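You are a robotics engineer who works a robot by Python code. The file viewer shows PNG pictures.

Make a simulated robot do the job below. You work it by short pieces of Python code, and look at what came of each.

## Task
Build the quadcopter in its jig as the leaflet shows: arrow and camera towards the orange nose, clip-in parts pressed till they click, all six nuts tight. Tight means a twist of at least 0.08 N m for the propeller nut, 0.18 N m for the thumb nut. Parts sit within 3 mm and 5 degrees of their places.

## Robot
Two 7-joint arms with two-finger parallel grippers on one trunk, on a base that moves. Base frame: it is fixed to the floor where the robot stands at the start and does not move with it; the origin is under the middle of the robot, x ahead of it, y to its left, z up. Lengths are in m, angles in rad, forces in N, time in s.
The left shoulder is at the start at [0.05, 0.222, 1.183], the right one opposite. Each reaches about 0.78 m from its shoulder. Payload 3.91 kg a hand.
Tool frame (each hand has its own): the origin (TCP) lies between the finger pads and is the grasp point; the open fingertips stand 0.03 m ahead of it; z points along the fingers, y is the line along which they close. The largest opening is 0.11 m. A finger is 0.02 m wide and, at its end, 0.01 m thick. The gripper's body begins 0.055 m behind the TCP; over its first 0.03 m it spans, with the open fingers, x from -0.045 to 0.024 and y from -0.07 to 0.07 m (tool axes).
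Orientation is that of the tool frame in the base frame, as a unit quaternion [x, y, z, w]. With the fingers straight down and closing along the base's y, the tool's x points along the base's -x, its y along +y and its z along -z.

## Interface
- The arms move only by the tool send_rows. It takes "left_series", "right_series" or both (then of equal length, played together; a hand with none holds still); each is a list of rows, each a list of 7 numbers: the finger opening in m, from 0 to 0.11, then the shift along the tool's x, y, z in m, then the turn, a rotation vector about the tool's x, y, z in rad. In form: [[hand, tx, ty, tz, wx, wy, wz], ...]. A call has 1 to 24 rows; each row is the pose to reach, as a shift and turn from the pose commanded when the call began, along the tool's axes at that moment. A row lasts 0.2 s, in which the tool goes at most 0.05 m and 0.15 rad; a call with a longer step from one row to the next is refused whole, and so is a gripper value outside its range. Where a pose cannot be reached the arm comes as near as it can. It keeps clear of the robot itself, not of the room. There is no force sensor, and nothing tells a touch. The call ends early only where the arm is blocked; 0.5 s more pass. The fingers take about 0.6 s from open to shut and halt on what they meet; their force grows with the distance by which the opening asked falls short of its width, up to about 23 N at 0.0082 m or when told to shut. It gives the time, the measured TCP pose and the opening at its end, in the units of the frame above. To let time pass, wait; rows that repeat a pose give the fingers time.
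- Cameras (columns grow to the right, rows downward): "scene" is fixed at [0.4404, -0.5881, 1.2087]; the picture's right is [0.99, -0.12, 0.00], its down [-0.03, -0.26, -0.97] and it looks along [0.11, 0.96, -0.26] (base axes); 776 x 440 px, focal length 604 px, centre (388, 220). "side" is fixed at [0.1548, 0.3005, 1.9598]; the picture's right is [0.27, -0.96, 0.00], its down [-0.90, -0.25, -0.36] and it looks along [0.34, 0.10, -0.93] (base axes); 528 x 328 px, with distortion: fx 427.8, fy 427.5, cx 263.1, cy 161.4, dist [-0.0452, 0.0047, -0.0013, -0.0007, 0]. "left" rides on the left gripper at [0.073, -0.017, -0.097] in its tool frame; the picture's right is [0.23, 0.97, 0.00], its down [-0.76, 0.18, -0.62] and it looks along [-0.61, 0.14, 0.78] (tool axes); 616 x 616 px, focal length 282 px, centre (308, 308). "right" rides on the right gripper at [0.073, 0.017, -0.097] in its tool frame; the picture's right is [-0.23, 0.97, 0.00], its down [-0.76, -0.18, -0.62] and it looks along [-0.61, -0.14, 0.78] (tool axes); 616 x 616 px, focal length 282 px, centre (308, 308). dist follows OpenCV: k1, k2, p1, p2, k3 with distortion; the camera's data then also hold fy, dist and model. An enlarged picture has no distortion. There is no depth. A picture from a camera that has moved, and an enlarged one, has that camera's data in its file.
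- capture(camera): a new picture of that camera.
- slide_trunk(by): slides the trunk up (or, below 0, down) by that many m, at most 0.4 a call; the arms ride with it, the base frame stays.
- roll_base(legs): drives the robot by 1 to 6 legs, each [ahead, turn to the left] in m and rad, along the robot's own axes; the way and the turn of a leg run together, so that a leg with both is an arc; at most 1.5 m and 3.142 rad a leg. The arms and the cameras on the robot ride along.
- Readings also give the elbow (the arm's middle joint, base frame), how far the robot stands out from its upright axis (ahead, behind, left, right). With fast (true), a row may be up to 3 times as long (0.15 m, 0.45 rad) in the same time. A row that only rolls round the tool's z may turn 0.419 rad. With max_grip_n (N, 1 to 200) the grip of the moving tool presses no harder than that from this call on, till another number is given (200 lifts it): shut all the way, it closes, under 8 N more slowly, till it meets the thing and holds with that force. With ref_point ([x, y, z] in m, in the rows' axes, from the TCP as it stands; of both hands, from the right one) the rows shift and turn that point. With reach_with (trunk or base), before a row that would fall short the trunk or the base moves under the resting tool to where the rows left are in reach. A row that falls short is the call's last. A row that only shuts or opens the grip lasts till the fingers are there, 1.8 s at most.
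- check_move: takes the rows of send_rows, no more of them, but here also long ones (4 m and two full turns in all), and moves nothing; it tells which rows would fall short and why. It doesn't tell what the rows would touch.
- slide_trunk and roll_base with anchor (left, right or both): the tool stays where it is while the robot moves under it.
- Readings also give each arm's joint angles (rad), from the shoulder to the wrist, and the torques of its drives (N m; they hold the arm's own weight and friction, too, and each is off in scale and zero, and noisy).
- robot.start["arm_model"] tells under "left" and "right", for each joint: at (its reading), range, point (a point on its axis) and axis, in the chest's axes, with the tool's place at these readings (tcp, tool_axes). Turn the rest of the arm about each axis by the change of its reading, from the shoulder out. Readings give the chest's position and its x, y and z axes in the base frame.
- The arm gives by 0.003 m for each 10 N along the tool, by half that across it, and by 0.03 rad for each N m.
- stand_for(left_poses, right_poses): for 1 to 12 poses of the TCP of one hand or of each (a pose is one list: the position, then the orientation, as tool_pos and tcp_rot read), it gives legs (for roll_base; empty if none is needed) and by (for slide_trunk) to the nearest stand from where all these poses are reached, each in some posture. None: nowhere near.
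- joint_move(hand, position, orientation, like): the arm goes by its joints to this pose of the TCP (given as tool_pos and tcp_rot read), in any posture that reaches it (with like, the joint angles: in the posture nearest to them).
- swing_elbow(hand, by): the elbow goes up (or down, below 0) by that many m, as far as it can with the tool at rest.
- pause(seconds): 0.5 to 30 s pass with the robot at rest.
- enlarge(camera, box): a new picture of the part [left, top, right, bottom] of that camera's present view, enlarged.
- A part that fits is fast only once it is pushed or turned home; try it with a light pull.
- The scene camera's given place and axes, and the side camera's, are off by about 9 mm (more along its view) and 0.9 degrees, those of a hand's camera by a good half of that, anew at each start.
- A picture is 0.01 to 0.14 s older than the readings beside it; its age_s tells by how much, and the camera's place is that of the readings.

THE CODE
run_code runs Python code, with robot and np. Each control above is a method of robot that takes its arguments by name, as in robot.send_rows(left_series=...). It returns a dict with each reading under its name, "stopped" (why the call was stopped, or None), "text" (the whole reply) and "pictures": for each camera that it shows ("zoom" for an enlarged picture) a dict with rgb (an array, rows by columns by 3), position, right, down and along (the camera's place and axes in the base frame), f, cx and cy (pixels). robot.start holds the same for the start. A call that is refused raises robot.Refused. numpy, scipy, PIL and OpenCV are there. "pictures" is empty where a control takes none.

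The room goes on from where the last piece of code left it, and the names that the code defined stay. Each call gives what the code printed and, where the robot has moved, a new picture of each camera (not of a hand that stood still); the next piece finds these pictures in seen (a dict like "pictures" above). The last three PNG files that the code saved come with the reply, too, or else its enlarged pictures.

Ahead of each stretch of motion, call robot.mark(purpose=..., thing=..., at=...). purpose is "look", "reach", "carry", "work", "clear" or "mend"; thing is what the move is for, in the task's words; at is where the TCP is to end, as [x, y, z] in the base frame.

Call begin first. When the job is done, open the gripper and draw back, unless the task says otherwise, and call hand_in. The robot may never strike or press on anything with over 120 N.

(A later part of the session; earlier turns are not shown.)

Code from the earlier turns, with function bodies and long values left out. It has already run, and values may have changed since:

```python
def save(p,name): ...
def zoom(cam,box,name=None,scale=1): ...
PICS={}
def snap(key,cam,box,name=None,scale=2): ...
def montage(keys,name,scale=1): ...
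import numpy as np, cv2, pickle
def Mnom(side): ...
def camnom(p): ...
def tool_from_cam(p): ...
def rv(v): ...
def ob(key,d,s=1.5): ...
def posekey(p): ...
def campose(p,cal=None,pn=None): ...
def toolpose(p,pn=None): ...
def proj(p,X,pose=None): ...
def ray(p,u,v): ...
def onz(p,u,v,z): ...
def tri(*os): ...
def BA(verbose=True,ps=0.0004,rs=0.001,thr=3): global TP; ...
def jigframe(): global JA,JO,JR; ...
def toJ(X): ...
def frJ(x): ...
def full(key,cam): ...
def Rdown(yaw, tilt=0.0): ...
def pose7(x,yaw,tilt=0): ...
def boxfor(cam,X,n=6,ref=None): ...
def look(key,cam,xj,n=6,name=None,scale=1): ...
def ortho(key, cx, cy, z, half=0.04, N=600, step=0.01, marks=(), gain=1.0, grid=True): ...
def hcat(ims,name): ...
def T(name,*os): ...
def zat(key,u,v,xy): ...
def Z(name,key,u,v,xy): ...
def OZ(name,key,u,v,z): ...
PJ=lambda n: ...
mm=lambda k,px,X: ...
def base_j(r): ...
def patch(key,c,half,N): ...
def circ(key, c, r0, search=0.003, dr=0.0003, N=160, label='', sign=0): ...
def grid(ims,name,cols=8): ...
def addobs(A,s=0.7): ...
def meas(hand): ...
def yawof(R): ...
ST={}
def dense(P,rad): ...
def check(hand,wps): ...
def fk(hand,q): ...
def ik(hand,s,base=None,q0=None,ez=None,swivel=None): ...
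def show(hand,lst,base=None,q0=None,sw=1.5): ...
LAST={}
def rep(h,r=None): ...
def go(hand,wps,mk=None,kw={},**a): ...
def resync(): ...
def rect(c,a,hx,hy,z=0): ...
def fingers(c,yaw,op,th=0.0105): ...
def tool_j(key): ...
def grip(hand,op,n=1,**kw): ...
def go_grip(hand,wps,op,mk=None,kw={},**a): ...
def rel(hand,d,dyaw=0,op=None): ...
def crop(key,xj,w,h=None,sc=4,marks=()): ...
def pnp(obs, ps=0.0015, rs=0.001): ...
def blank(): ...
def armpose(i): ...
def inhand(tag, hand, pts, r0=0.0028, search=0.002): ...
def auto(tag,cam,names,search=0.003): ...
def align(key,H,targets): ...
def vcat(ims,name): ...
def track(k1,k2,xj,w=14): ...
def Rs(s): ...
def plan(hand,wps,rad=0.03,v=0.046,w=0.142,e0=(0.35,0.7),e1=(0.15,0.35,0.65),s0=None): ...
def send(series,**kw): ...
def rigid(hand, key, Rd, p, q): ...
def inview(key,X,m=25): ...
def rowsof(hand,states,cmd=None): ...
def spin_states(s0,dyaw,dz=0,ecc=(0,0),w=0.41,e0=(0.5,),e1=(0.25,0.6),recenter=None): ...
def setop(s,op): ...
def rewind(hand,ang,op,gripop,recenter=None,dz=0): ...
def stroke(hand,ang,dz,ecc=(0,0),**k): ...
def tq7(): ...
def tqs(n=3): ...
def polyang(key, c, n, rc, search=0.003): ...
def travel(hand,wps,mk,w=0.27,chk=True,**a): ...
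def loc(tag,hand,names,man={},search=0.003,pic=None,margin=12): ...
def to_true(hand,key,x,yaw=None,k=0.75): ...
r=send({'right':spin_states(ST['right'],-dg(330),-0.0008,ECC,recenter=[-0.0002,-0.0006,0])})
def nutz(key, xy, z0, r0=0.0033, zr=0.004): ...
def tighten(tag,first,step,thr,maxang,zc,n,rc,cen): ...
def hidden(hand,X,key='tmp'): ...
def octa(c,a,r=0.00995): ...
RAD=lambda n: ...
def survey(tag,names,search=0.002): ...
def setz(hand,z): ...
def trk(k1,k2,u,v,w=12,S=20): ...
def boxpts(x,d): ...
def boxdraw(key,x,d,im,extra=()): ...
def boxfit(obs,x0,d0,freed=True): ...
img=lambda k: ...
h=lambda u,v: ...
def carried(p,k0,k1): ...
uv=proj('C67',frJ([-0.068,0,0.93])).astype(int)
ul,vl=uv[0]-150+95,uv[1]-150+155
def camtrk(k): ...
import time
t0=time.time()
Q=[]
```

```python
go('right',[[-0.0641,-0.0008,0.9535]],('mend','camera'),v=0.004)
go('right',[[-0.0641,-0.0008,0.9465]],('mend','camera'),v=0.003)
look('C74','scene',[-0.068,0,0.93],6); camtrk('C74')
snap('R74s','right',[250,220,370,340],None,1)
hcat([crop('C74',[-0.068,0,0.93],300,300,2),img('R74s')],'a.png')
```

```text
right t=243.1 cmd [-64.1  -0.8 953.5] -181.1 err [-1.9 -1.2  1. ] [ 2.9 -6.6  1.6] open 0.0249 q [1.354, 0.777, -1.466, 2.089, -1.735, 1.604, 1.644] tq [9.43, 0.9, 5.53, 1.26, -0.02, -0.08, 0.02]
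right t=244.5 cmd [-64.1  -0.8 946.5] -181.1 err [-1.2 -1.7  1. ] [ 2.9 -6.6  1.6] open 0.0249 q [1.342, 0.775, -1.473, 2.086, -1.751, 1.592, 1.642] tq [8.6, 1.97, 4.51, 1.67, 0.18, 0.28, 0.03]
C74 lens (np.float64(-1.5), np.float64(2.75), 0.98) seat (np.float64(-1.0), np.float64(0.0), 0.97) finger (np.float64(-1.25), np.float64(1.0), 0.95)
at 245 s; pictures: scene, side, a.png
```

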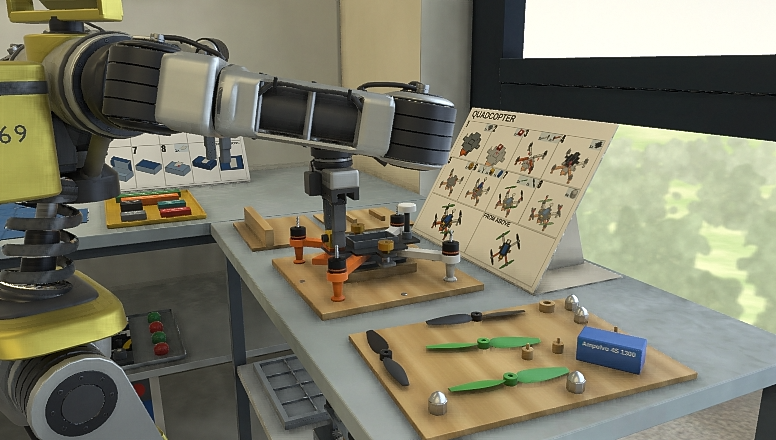

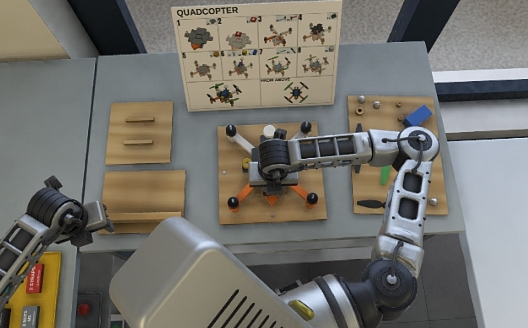

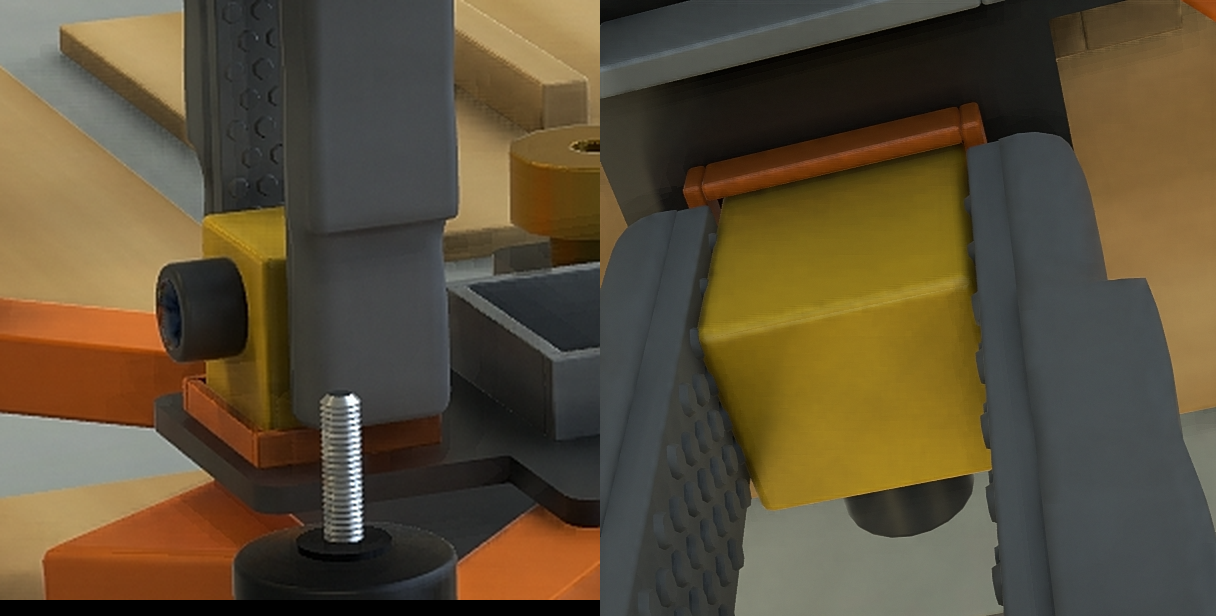

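```python
go('right',[[-0.0640,-0.0006,0.9385]],('work','camera'),v=0.004)
look('C75','scene',[-0.068,0,0.93],6); camtrk('C75')
snap('R75s','right',[250,220,370,340],None,1)
hcat([crop('C75',[-0.068,0,0.93],300,300,2),img('R75s')],'a.png')
```

```text
right t=245.8 cmd [-64.   -0.6 938.5] -181.1 err [-1.  -0.9  8.1] [  2.2 -10.5   5.9] open 0.0249 q [1.337, 0.771, -1.475, 2.084, -1.759, 1.592, 1.642] tq [4.11, -0.01, 0.75, 1.02, 0.0, -0.67, 0.02]
C75 lens (np.float64(-1.0), np.float64(-0.5), 0.99) seat (np.float64(-1.0), np.float64(-0.5), 0.97) finger (np.float64(-1.0), np.float64(-1.25), 0.93)
at 246 s; pictures: scene, side, a.png
```

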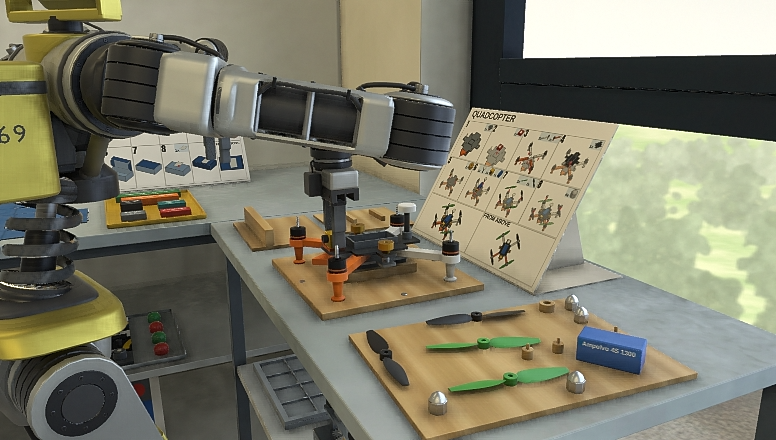

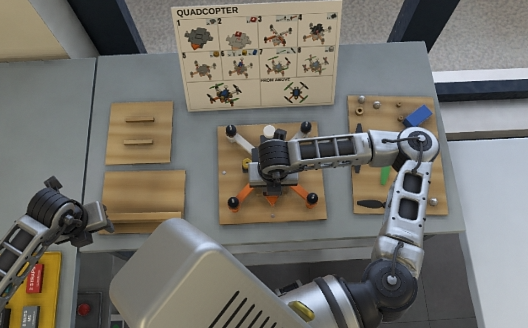

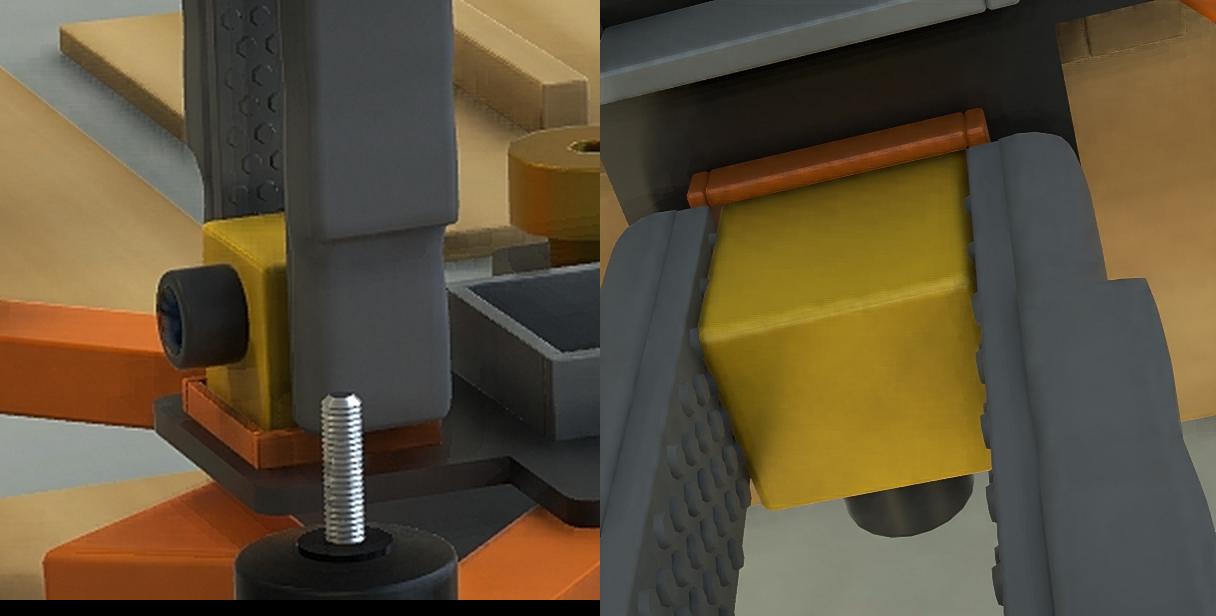

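```python
go('right',[setz('right',0.9450)],('work','camera'),v=0.005)
s=ST['right'].copy(); rows=[s.copy()]
for dz in (0.001,0.003,0.005,0.0065): x=s.copy(); x[2]+=dz; rows.append(x)
send({'right':rows},max_grip_n=2)
look('C76','scene',[-0.068,0,0.93],6)
print('lens',trk('C71','C76',ul,vl,22,20),'seat',trk('C71','C76',uv[0]-150+130,uv[1]-150+228,10,8))
hcat([crop(k,[-0.068,0,0.93],300,300,2) for k in('C75','C76')],'a.png')
```

```text
right t=246.8 cmd [-64.   -0.6 945. ] -181.1 err [-0.9 -0.8  1.7] [ 2.5 -8.6  5.9] open 0.0249 q [1.339, 0.771, -1.475, 2.084, -1.758, 1.593, 1.644] tq [8.12, 0.17, 3.35, 0.15, -0.28, -0.4, 0.07]
right t=248.2 cmd [-64.   -0.6 951.5] -181.1 err [-1.  -0.8  0.1] [ 1.6 -2.3  5.9] open 0.0256 q [1.346, 0.775, -1.466, 2.087, -1.74, 1.602, 1.642] tq [10.41, 1.45, 5.22, 1.32, 0.04, 0.11, 0.04]
lens (np.float64(-2.5), np.float64(12.25), 0.97) seat (np.float64(-1.0), np.float64(-0.5), 0.97)
at 248 s; pictures: scene, right, side, a.png
```

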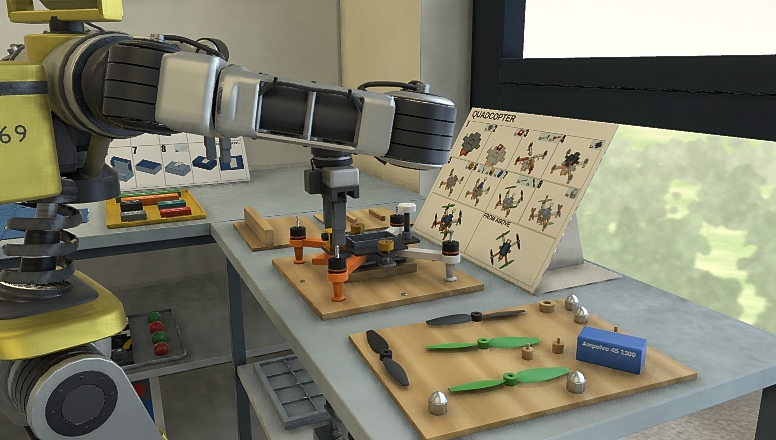

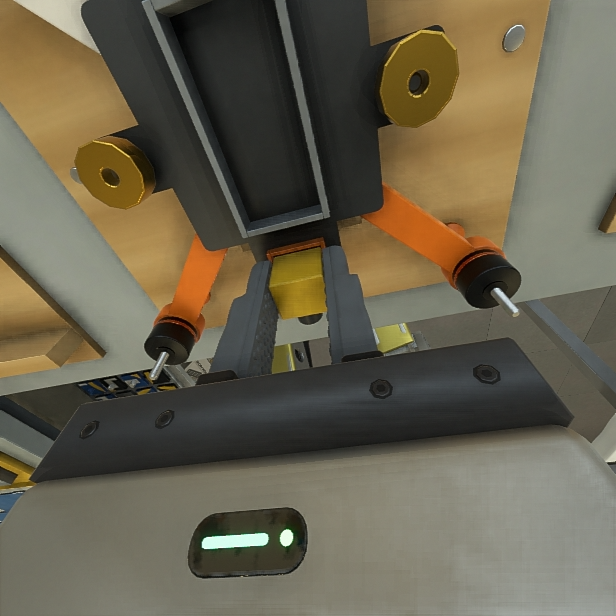

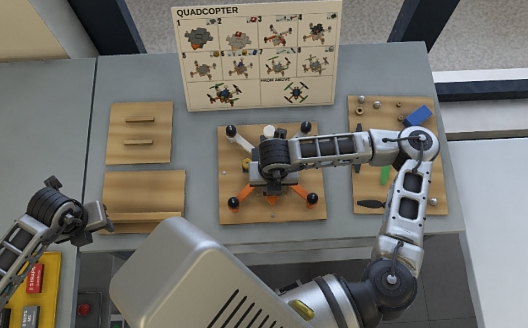

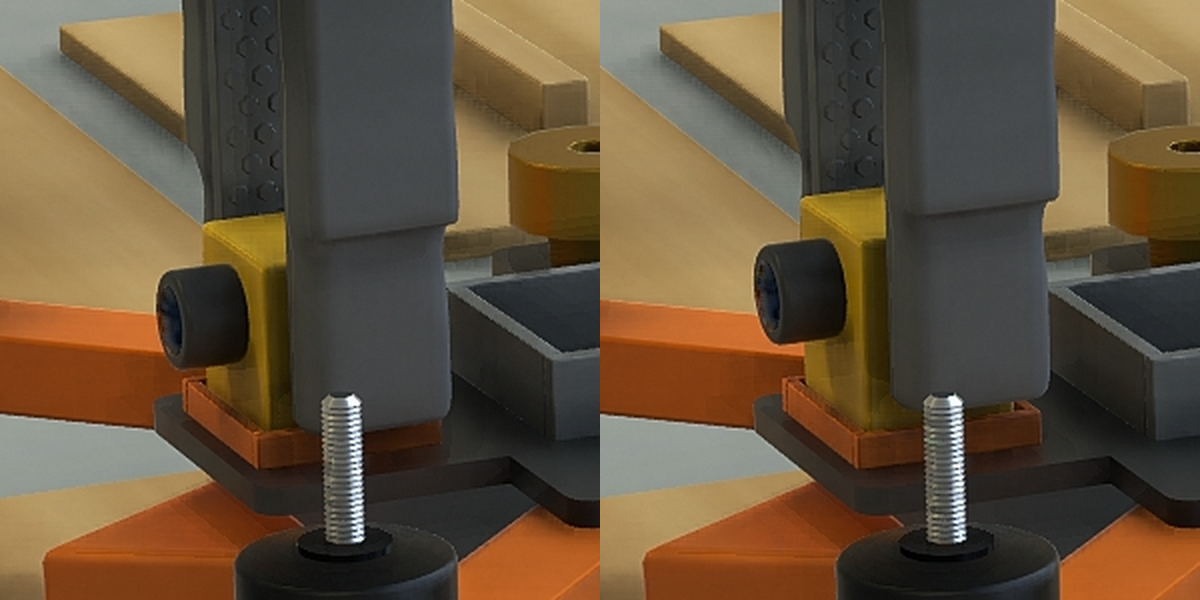

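```python
robot.mark(purpose='mend',thing='camera',at=[round(float(v),4) for v in frJ([-0.064,-0.0008,0.9525])])
s=ST['right'].copy()
st=[s]+list(plan('right',[[-0.0640,-0.0008,0.9720]],v=0.012,e0=(0.3,),e1=(0.4,)))
st+=list(plan('right',[[-0.0640,-0.0008,0.9525]],v=0.009,e0=(0.4,),s0=st[-1]))
send({'right':st},max_grip_n=200)
look('C77','scene',[-0.068,0,0.93],6)
print('lens',trk('C71','C77',ul,vl,22,32),'seat',trk('C71','C77',uv[0]-150+130,uv[1]-150+228,10,8))
snap('R77s','right',[250,220,370,340],None,1)
hcat([crop('C77',[-0.068,0,0.93],300,300,2),img('R77s')],'a.png')
```

```text
right t=250.5 cmd [-64.   -0.8 952.5] -181.1 err [-2.4 -1.3  1.4] [ 1.6 -2.3  5.9] open 0.0247 q [1.346, 0.773, -1.473, 2.082, -1.742, 1.595, 1.642] tq [9.7, 0.22, 5.2, 1.11, -0.1, -0.03, -0.01]
lens (np.float64(-2.25), np.float64(21.25), 0.95) seat (np.float64(-1.0), np.float64(-0.5), 0.95)
at 251 s; pictures: scene, side, a.png
```

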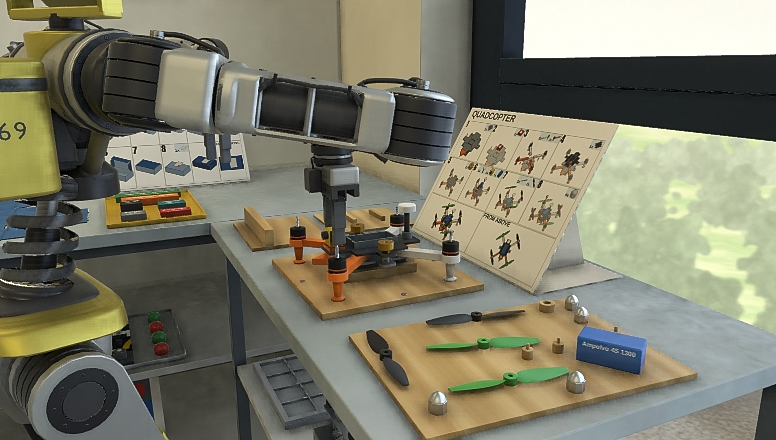

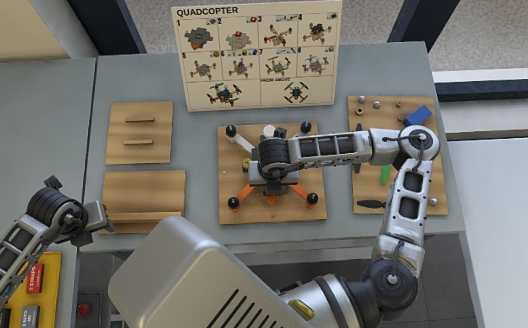

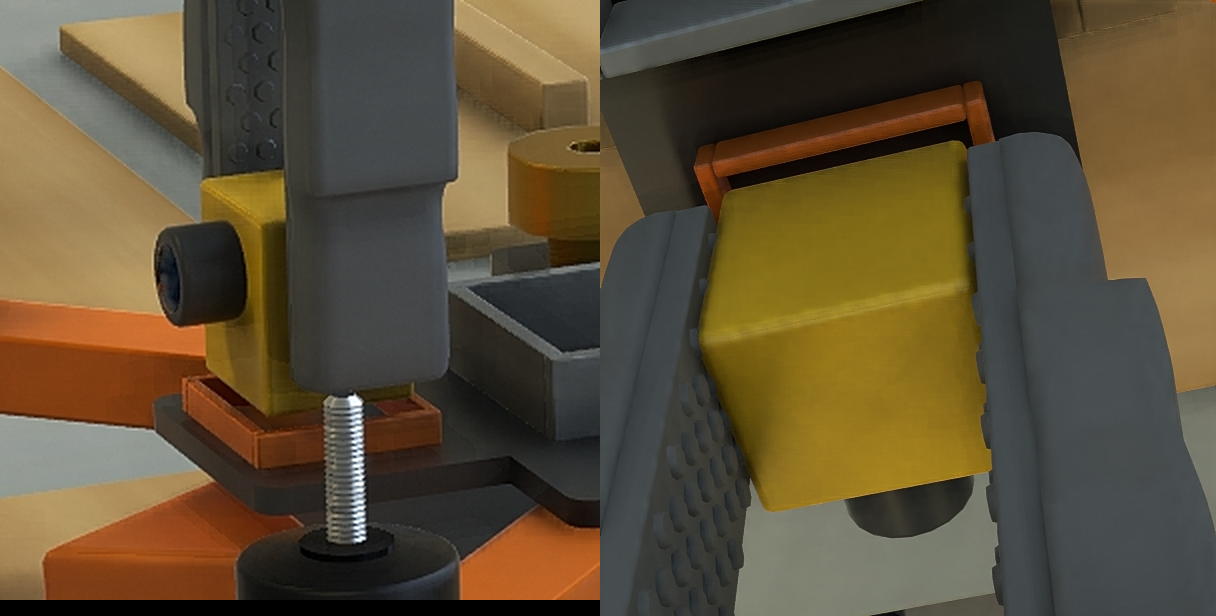

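```python
go('right',[[-0.0638,-0.0008,0.9510],[-0.0638,-0.0008,0.9455]],('mend','camera'),v=0.003,rad=0.0005)
look('C78','scene',[-0.068,0,0.93],6)
l=trk('C71','C78',ul,vl,22,32); print('lens',l,'seat',trk('C71','C78',uv[0]-150+130,uv[1]-150+228,10,8))
snap('R78s','right',[250,220,370,340],None,1)
if l[1]<6:
    grip('right',0.036)
    look('C79','scene',[-0.068,0,0.93],6)
    print('lens',trk('C71','C79',ul,vl,22,32),'seat',trk('C71','C79',uv[0]-150+130,uv[1]-150+228,10,8))
    snap('R79s','right',[250,220,370,340],None,1)
    hcat([crop('C79',[-0.068,0,0.93],300,300,2),img('R79s')],'a.png')
else: hcat([crop('C78',[-0.068,0,0.93],300,300,2),img('R78s')],'a.png')
```

```text
right t=251.9 cmd [-63.8  -0.8 945.5] -181.1 err [-2.  -1.5  1.5] [ 3.6 -2.7  3.9] open 0.0247 q [1.333, 0.775, -1.482, 2.079, -1.758, 1.585, 1.637] tq [9.08, 0.44, 4.21, 0.82, -0.07, 0.09, 0.04]
lens (np.float64(-1.0), np.float64(-0.75), 1.0) seat (np.float64(-0.75), np.float64(-0.75), 0.97)
right t=252.5 cmd [-63.8  -0.8 945.5] -181.1 err [-1.5 -1.   0.8] [0.  0.  3.9] open 0.0356 q [1.332, 0.773, -1.484, 2.079, -1.761, 1.585, 1.637] tq [9.46, 0.89, 5.15, 1.24, -0.04, 0.01, 0.04]
lens (np.float64(-1.0), np.float64(-0.75), 1.0) seat (np.float64(-1.0), np.float64(-0.5), 0.94)
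at 253 s; pictures: scene, right, side, a.png
```

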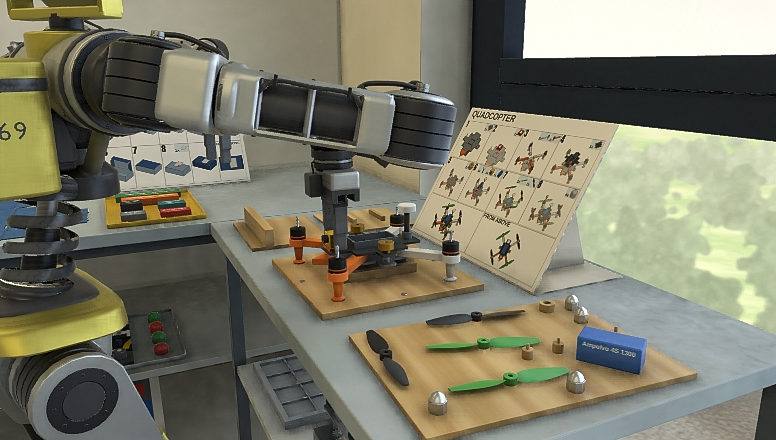

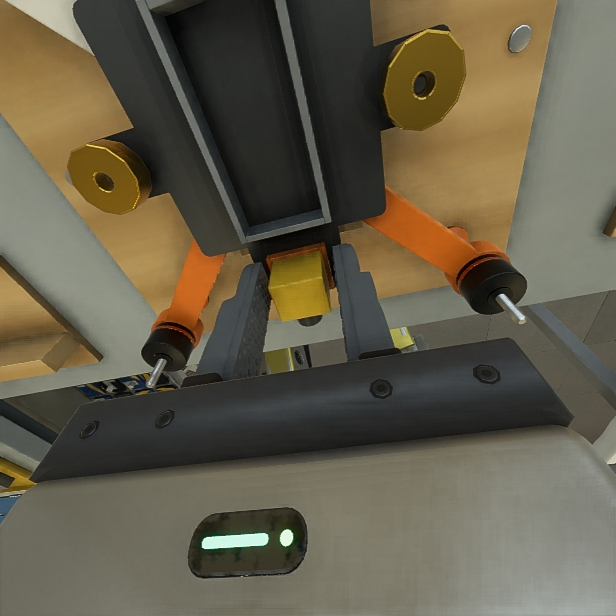

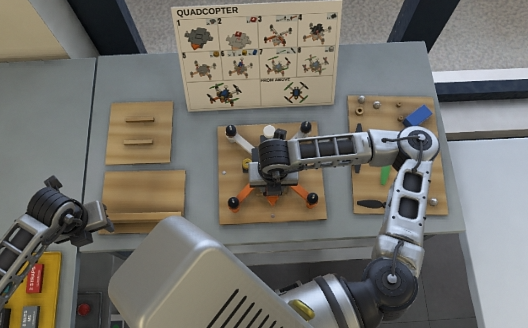

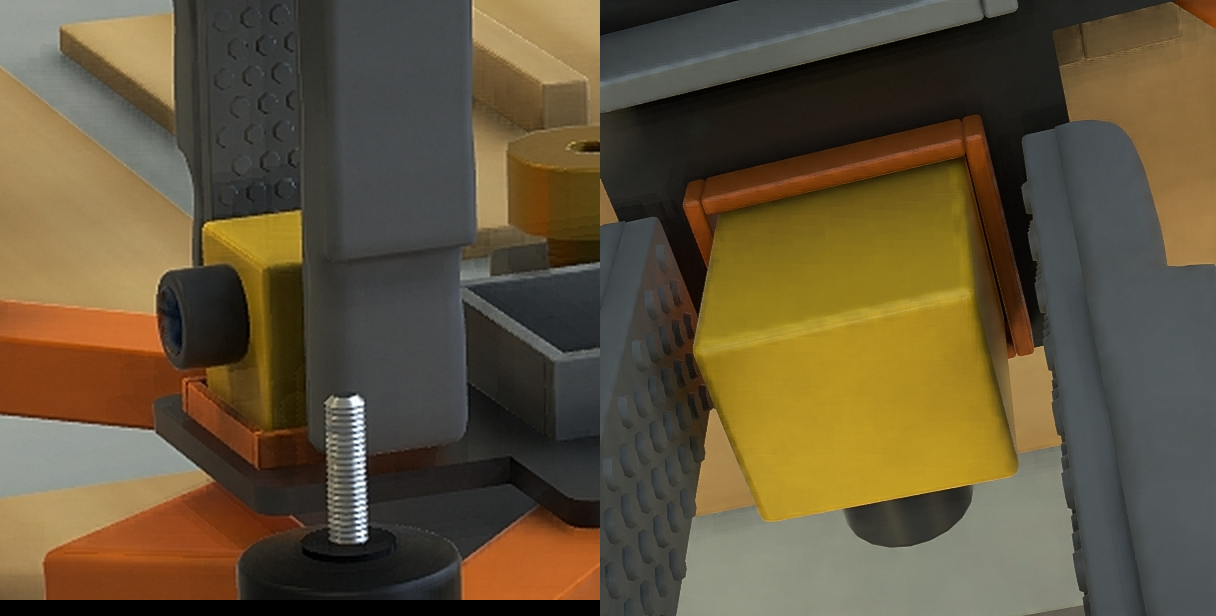

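```python
robot.mark(purpose='work',thing='camera',at=[round(float(v),4) for v in frJ([-0.0655,-0.0008,0.9535])])
st=list(plan('right',[[-0.0645,-0.0008,0.9790]],v=0.02,e0=(0.4,),e1=(0.5,)))
st+=[setop(st[-1],0.0)]
st+=list(plan('right',[[-0.0655,-0.0008,0.9680]],v=0.008,e0=(0.5,),e1=(0.5,),s0=st[-1]))
send({'right':st})
look('C80','scene',[-0.068,0,0.93],6)
print('lens',trk('C71','C80',ul,vl,22,32),'seat',trk('C71','C80',uv[0]-150+130,uv[1]-150+228,10,8))
snap('R80s','right',[250,200,370,320],None,1)
hcat([crop('C80',[-0.068,0,0.93],300,300,2),img('R80s')],'a.png')
```

```text
right t=254.7 cmd [-65.5  -0.8 968. ] -181.1 err [-1.7 -1.9  2.2] [ 1.3 -4.3  5.9] open 0.0 q [1.37, 0.777, -1.443, 2.1, -1.703, 1.628, 1.651] tq [8.35, 0.97, 4.32, 1.05, 0.14, -0.06, 0.06]
lens (np.float64(-1.0), np.float64(-0.75), 0.99) seat (np.float64(-0.75), np.float64(-0.75), 0.9)
at 255 s; pictures: scene, right, side, a.png
```

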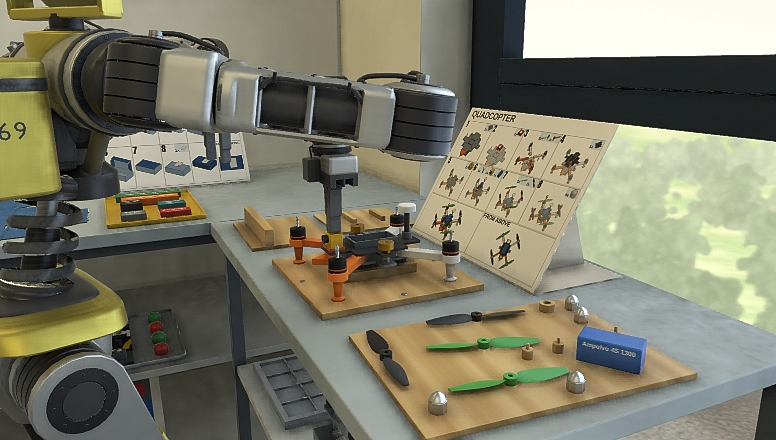

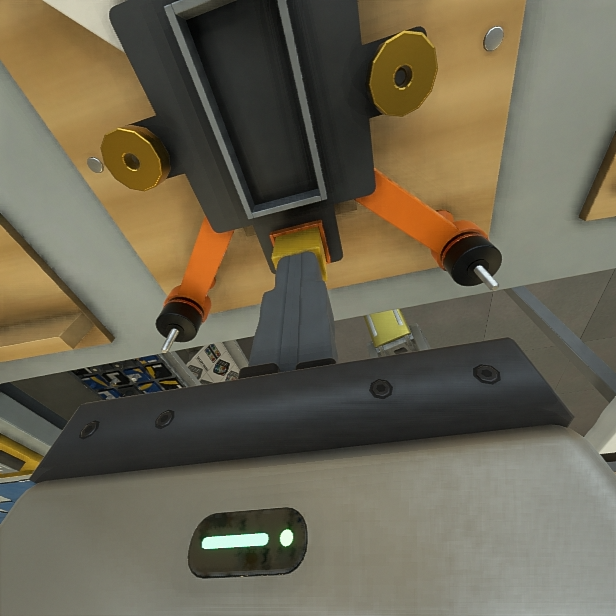

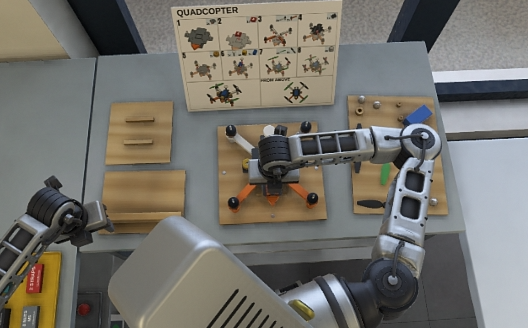

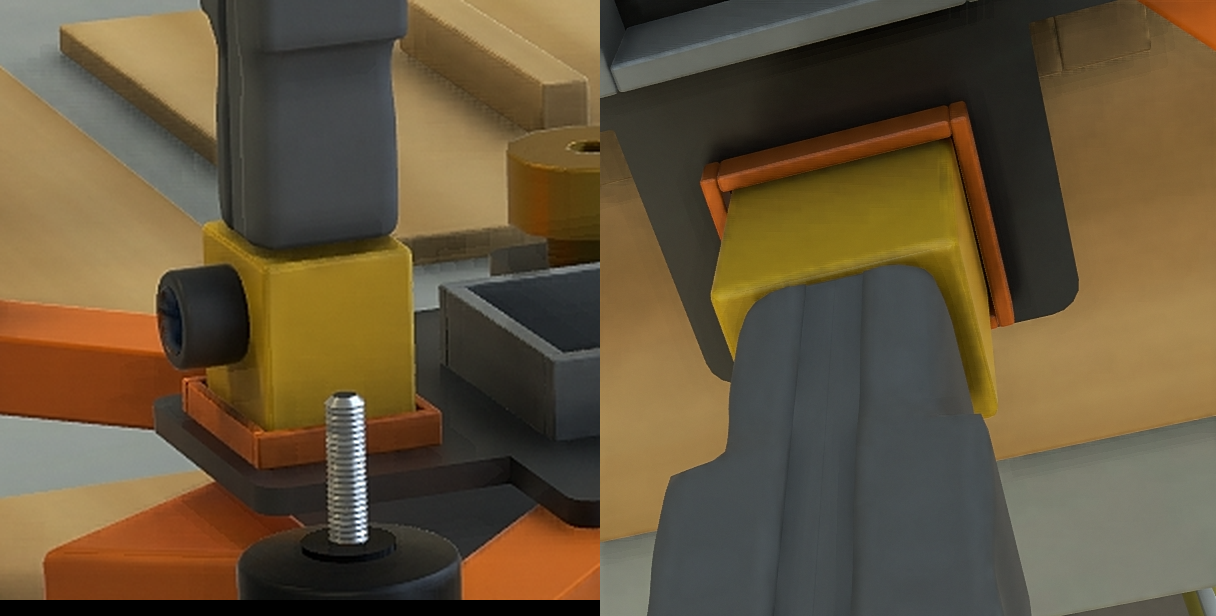

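```python
go('right',[rel('right',[0.5,0,-14.5])],('work','camera'),v=0.005)
look('C81','scene',[-0.068,0,0.93],6)
print('lens',trk('C80','C81',ul,vl,22,12),'seat',trk('C80','C81',uv[0]-150+130,uv[1]-150+228,10,8),'top',trk('C80','C81',uv[0]-150+200,uv[1]-150+135,10,8))
snap('R81s','right',[250,200,370,320],None,1)
hcat([crop('C81',[-0.068,0,0.93],300,300,2),img('R81s')],'a.png')
```

```text
right t=255.9 cmd [-65.   -0.8 953.5] -181.1 err [-2.3 -1.6 16.5] [-1.1 -5.9  5.9] open 0.0 q [1.367, 0.773, -1.442, 2.091, -1.709, 1.63, 1.646] tq [0.08, 0.07, -2.77, -1.89, -1.02, -1.32, -0.02]
lens (np.float64(-0.25), np.float64(-0.5), 0.99) seat (np.float64(0.0), np.float64(-0.75), 0.97) top (np.float64(-0.25), np.float64(-0.5), 0.97)
at 256 s; pictures: scene, side, a.png
```

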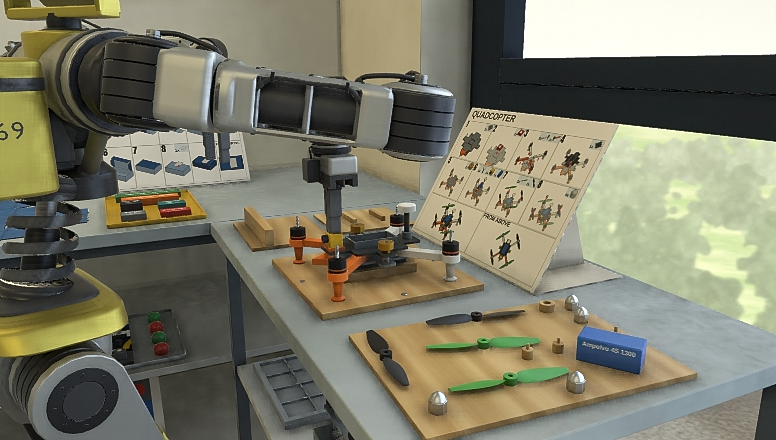

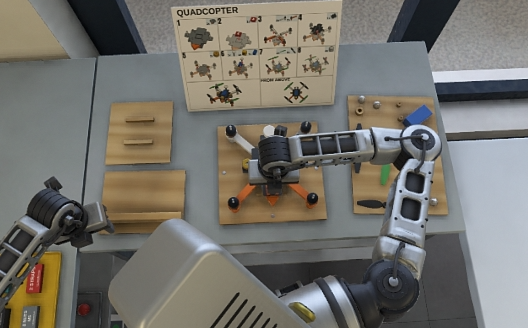

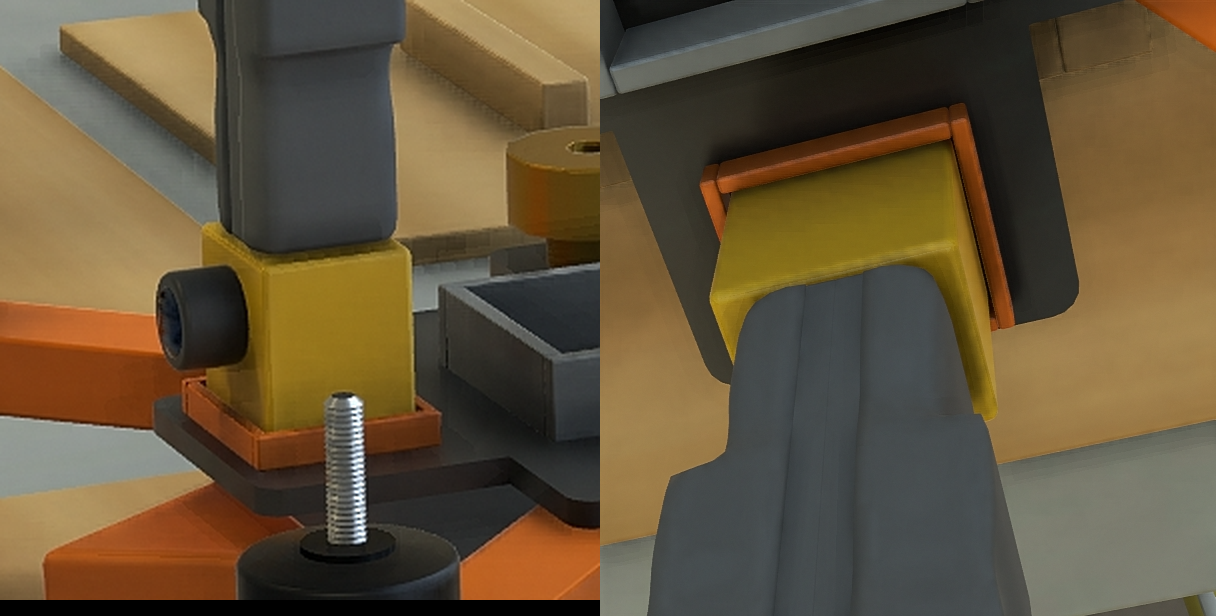

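```python
robot.mark(purpose='work',thing='camera',at=[round(float(v),4) for v in frJ([-0.0645,-0.0005,0.9720])])
st=list(plan('right',[[-0.0650,-0.0008,0.9750]],v=0.012,e0=(0.5,),e1=(0.5,)))
st+=[setop(st[-1],0.034)]
st+=list(plan('right',[[-0.0645,-0.0005,0.9580]],v=0.012,e0=(0.5,),e1=(0.5,),s0=st[-1]))
send({'right':st})
grip('right',0.0,max_grip_n=1)
look('C82','scene',[-0.068,0,0.93],6)
print('lens',trk('C80','C82',ul,vl,22,12),'seat',trk('C80','C82',uv[0]-150+130,uv[1]-150+228,10,8))
snap('R82s','right',[250,200,370,320],None,1)
hcat([crop('C82',[-0.068,0,0.93],300,300,2),img('R82s')],'a.png')
```

```text
right t=257.8 cmd [-64.5  -0.5 958. ] -181.1 err [-0.6 -1.1  1.8] [ 1.3 -4.3  5.9] open 0.0339 q [1.346, 0.773, -1.452, 2.086, -1.733, 1.614, 1.642] tq [9.6, 0.55, 5.35, 0.7, -0.01, -0.03, -0.02]
right t=258.8 cmd [-64.5  -0.5 958. ] -181.1 err [-0.7 -1.2  2. ] [ 3.6 -2.7  5.9] open 0.0255 q [1.347, 0.773, -1.452, 2.086, -1.733, 1.614, 1.642] tq [10.16, 0.52, 5.46, 1.1, 0.02, 0.04, -0.05]
lens (np.float64(0.5), np.float64(0.5), 0.98) seat (np.float64(0.5), np.float64(0.25), 0.96)
at 259 s; pictures: scene, right, side, a.png
```

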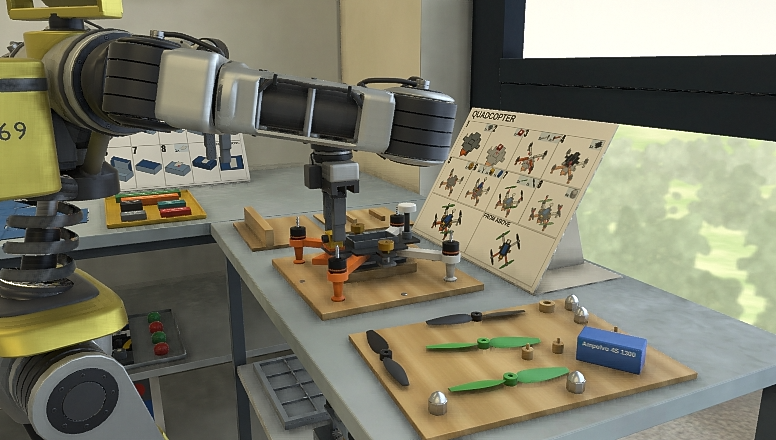

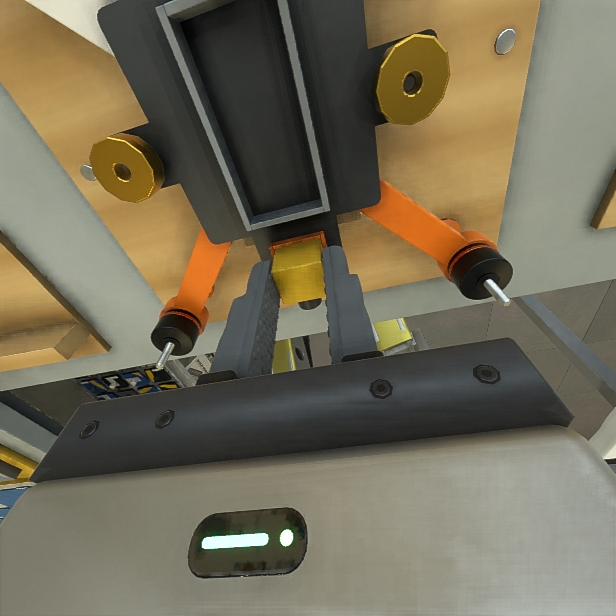

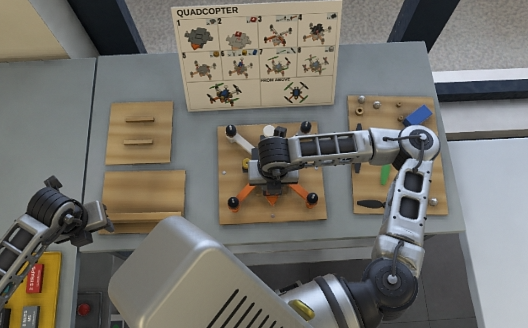

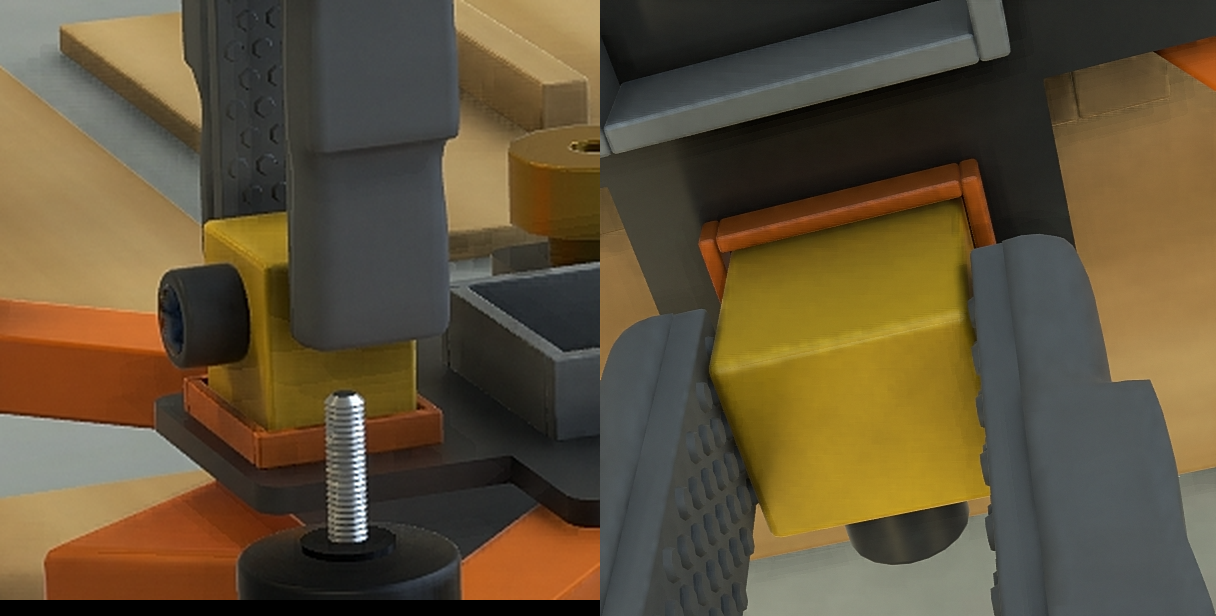

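```python
go('right',[rel('right',[0,0,5.5])],('work','camera'),v=0.003)
look('C83','scene',[-0.068,0,0.93],6)
print('lens',trk('C80','C83',ul,vl,22,22),'seat',trk('C80','C83',uv[0]-150+130,uv[1]-150+228,10,8))
hcat([crop(k,[-0.068,0,0.93],300,300,2) for k in('C82','C83')],'a.png')
```

```text
right t=260.1 cmd [-64.5  -0.5 963.5] -181.1 err [-1.4 -2.3  0.2] [ 3.6 -2.7  5.9] open 0.0257 q [1.354, 0.771, -1.445, 2.091, -1.723, 1.623, 1.648] tq [10.21, 1.5, 5.13, 1.47, 0.13, 0.01, 0.0]
lens (np.float64(-2.5), np.float64(8.0), 0.98) seat (np.float64(-1.5), np.float64(1.0), 0.97)
at 260 s; pictures: scene, right, side, a.png
```

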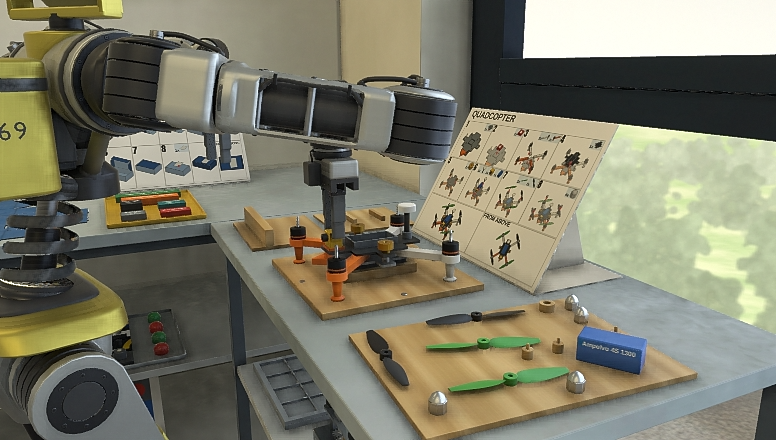

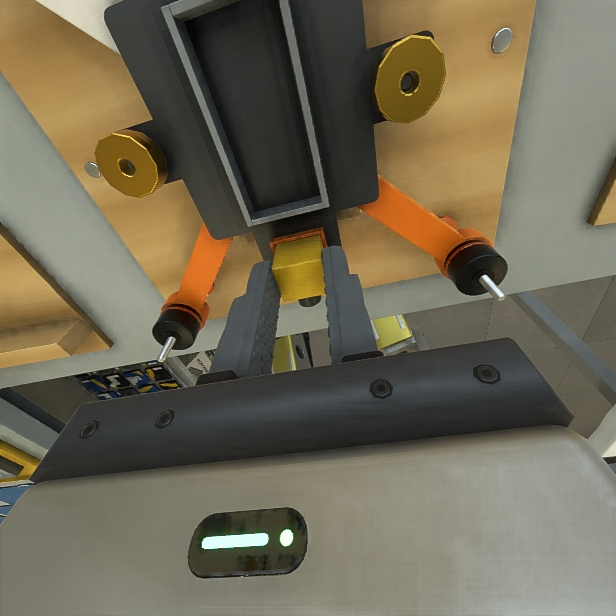

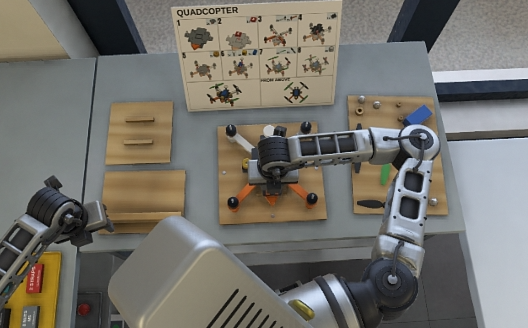

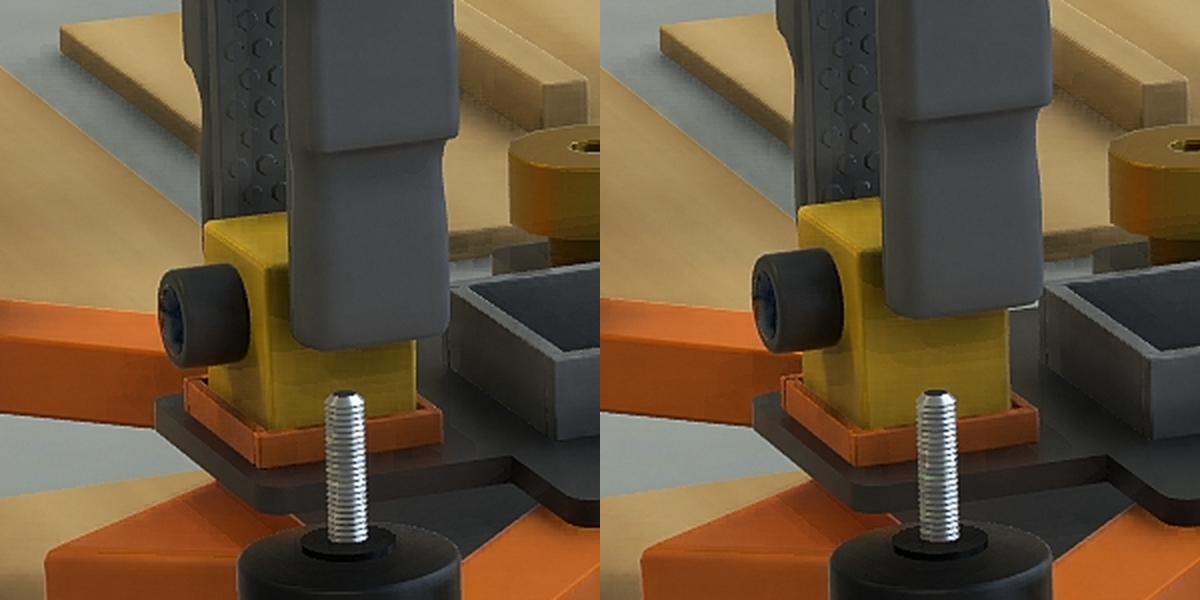

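```python
robot.mark(purpose='mend',thing='camera',at=[round(float(v),4) for v in frJ([-0.0643,-0.0005,0.9660])])
s=ST['right'].copy()
st=[s]+list(plan('right',[[-0.0643,-0.0005,0.9850]],v=0.012,e0=(0.3,),e1=(0.4,)))
st+=list(plan('right',[[-0.0643,-0.0005,0.9665]],v=0.009,e0=(0.4,),s0=st[-1]))
send({'right':st},max_grip_n=200)
look('C84','scene',[-0.068,0,0.93],6)
print('lens',trk('C80','C84',ul,vl,22,32),'seat',trk('C80','C84',uv[0]-150+130,uv[1]-150+228,10,8))
snap('R84s','right',[250,200,370,320],None,1)
hcat([crop('C84',[-0.068,0,0.93],300,300,2),img('R84s')],'a.png')
```

```text
right t=262.3 cmd [-64.3  -0.5 966.5] -181.1 err [-1.3  0.1  0.2] [ 3.2 -4.6  5.9] open 0.0248 q [1.396, 0.773, -1.466, 2.091, -1.691, 1.618, 1.651] tq [10.17, 1.06, 5.04, 0.73, -0.08, -0.01, 0.03]
lens (np.float64(-1.75), np.float64(21.0), 0.95) seat (np.float64(-1.5), np.float64(1.0), 0.97)
at 262 s; pictures: scene, right, side, a.png
```

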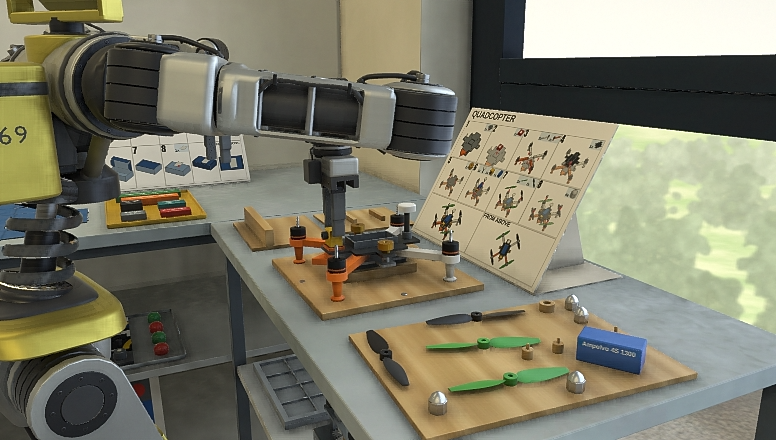

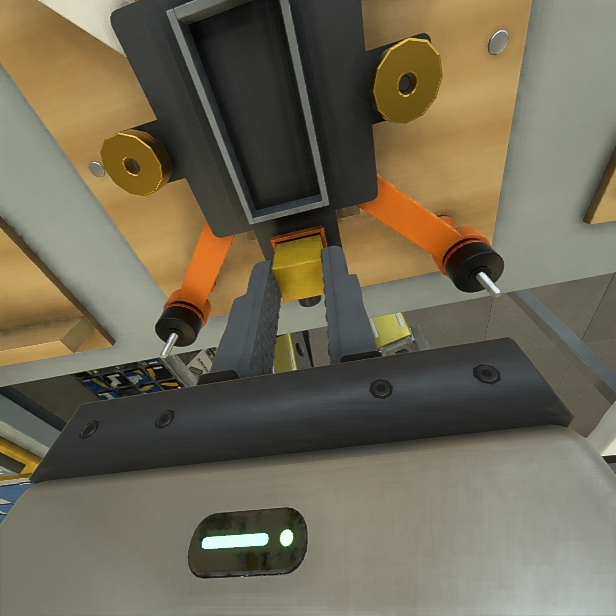

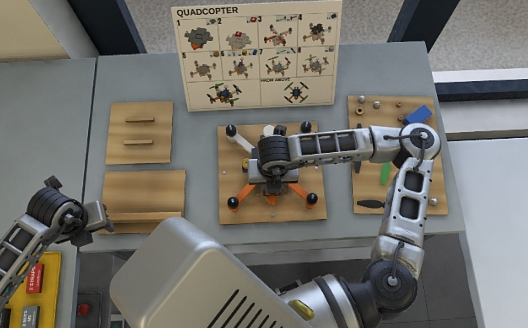

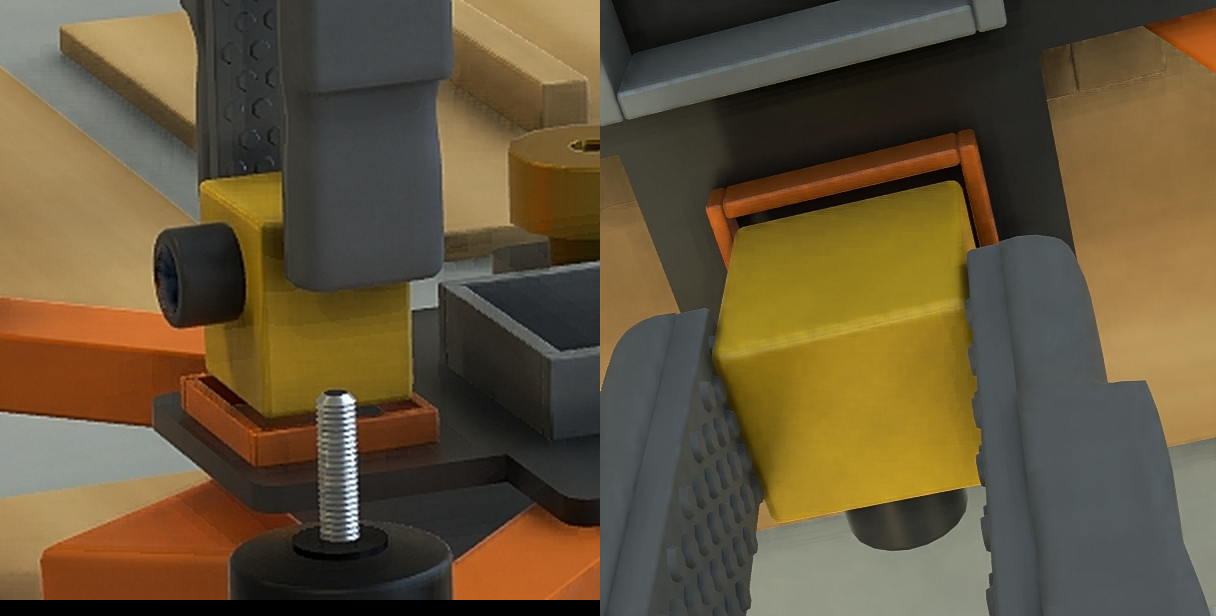

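```python
go('right',[rel('right',[0,0,-6.3])],('mend','camera'),v=0.003)
look('C85','scene',[-0.068,0,0.93],6)
l=trk('C80','C85',ul,vl,22,32); print('lens',l,'seat',trk('C80','C85',uv[0]-150+130,uv[1]-150+228,10,8))
if l[1]<8:
    go('right',[rel('right',[0,0,-7.0])],('work','camera'),v=0.004)
    look('C86','scene',[-0.068,0,0.93],6)
    print('lens',trk('C80','C86',ul,vl,22,32),'seat',trk('C80','C86',uv[0]-150+130,uv[1]-150+228,10,8))
snap('R86s','right',[250,200,370,320],None,1)
hcat([crop('C86' if 'C86' in PICS else 'C85',[-0.068,0,0.93],300,300,2),img('R86s')],'a.png')
```

```text
right t=263.5 cmd [-64.3  -0.5 960.2] -181.1 err [-1.1 -1.4  1.2] [ 3.6 -2.7  5.9] open 0.0248 q [1.386, 0.775, -1.471, 2.089, -1.705, 1.607, 1.648] tq [8.73, 0.24, 4.13, 0.88, -0.12, 0.04, 0.0]
lens (np.float64(-0.5), np.float64(2.5), 0.98) seat (np.float64(-1.5), np.float64(1.0), 0.97)
right t=264.7 cmd [-64.3  -0.5 953.2] -181.1 err [-1.2 -1.5  8. ] [ 5.2 -5.   3.9] open 0.0248 q [1.382, 0.773, -1.471, 2.089, -1.71, 1.606, 1.648] tq [3.55, 1.5, 0.15, 0.05, -0.27, -0.41, 0.05]
lens (np.float64(-1.25), np.float64(0.5), 0.99) seat (np.float64(-1.5), np.float64(0.75), 0.96)
at 265 s; pictures: scene, right, side, a.png
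```

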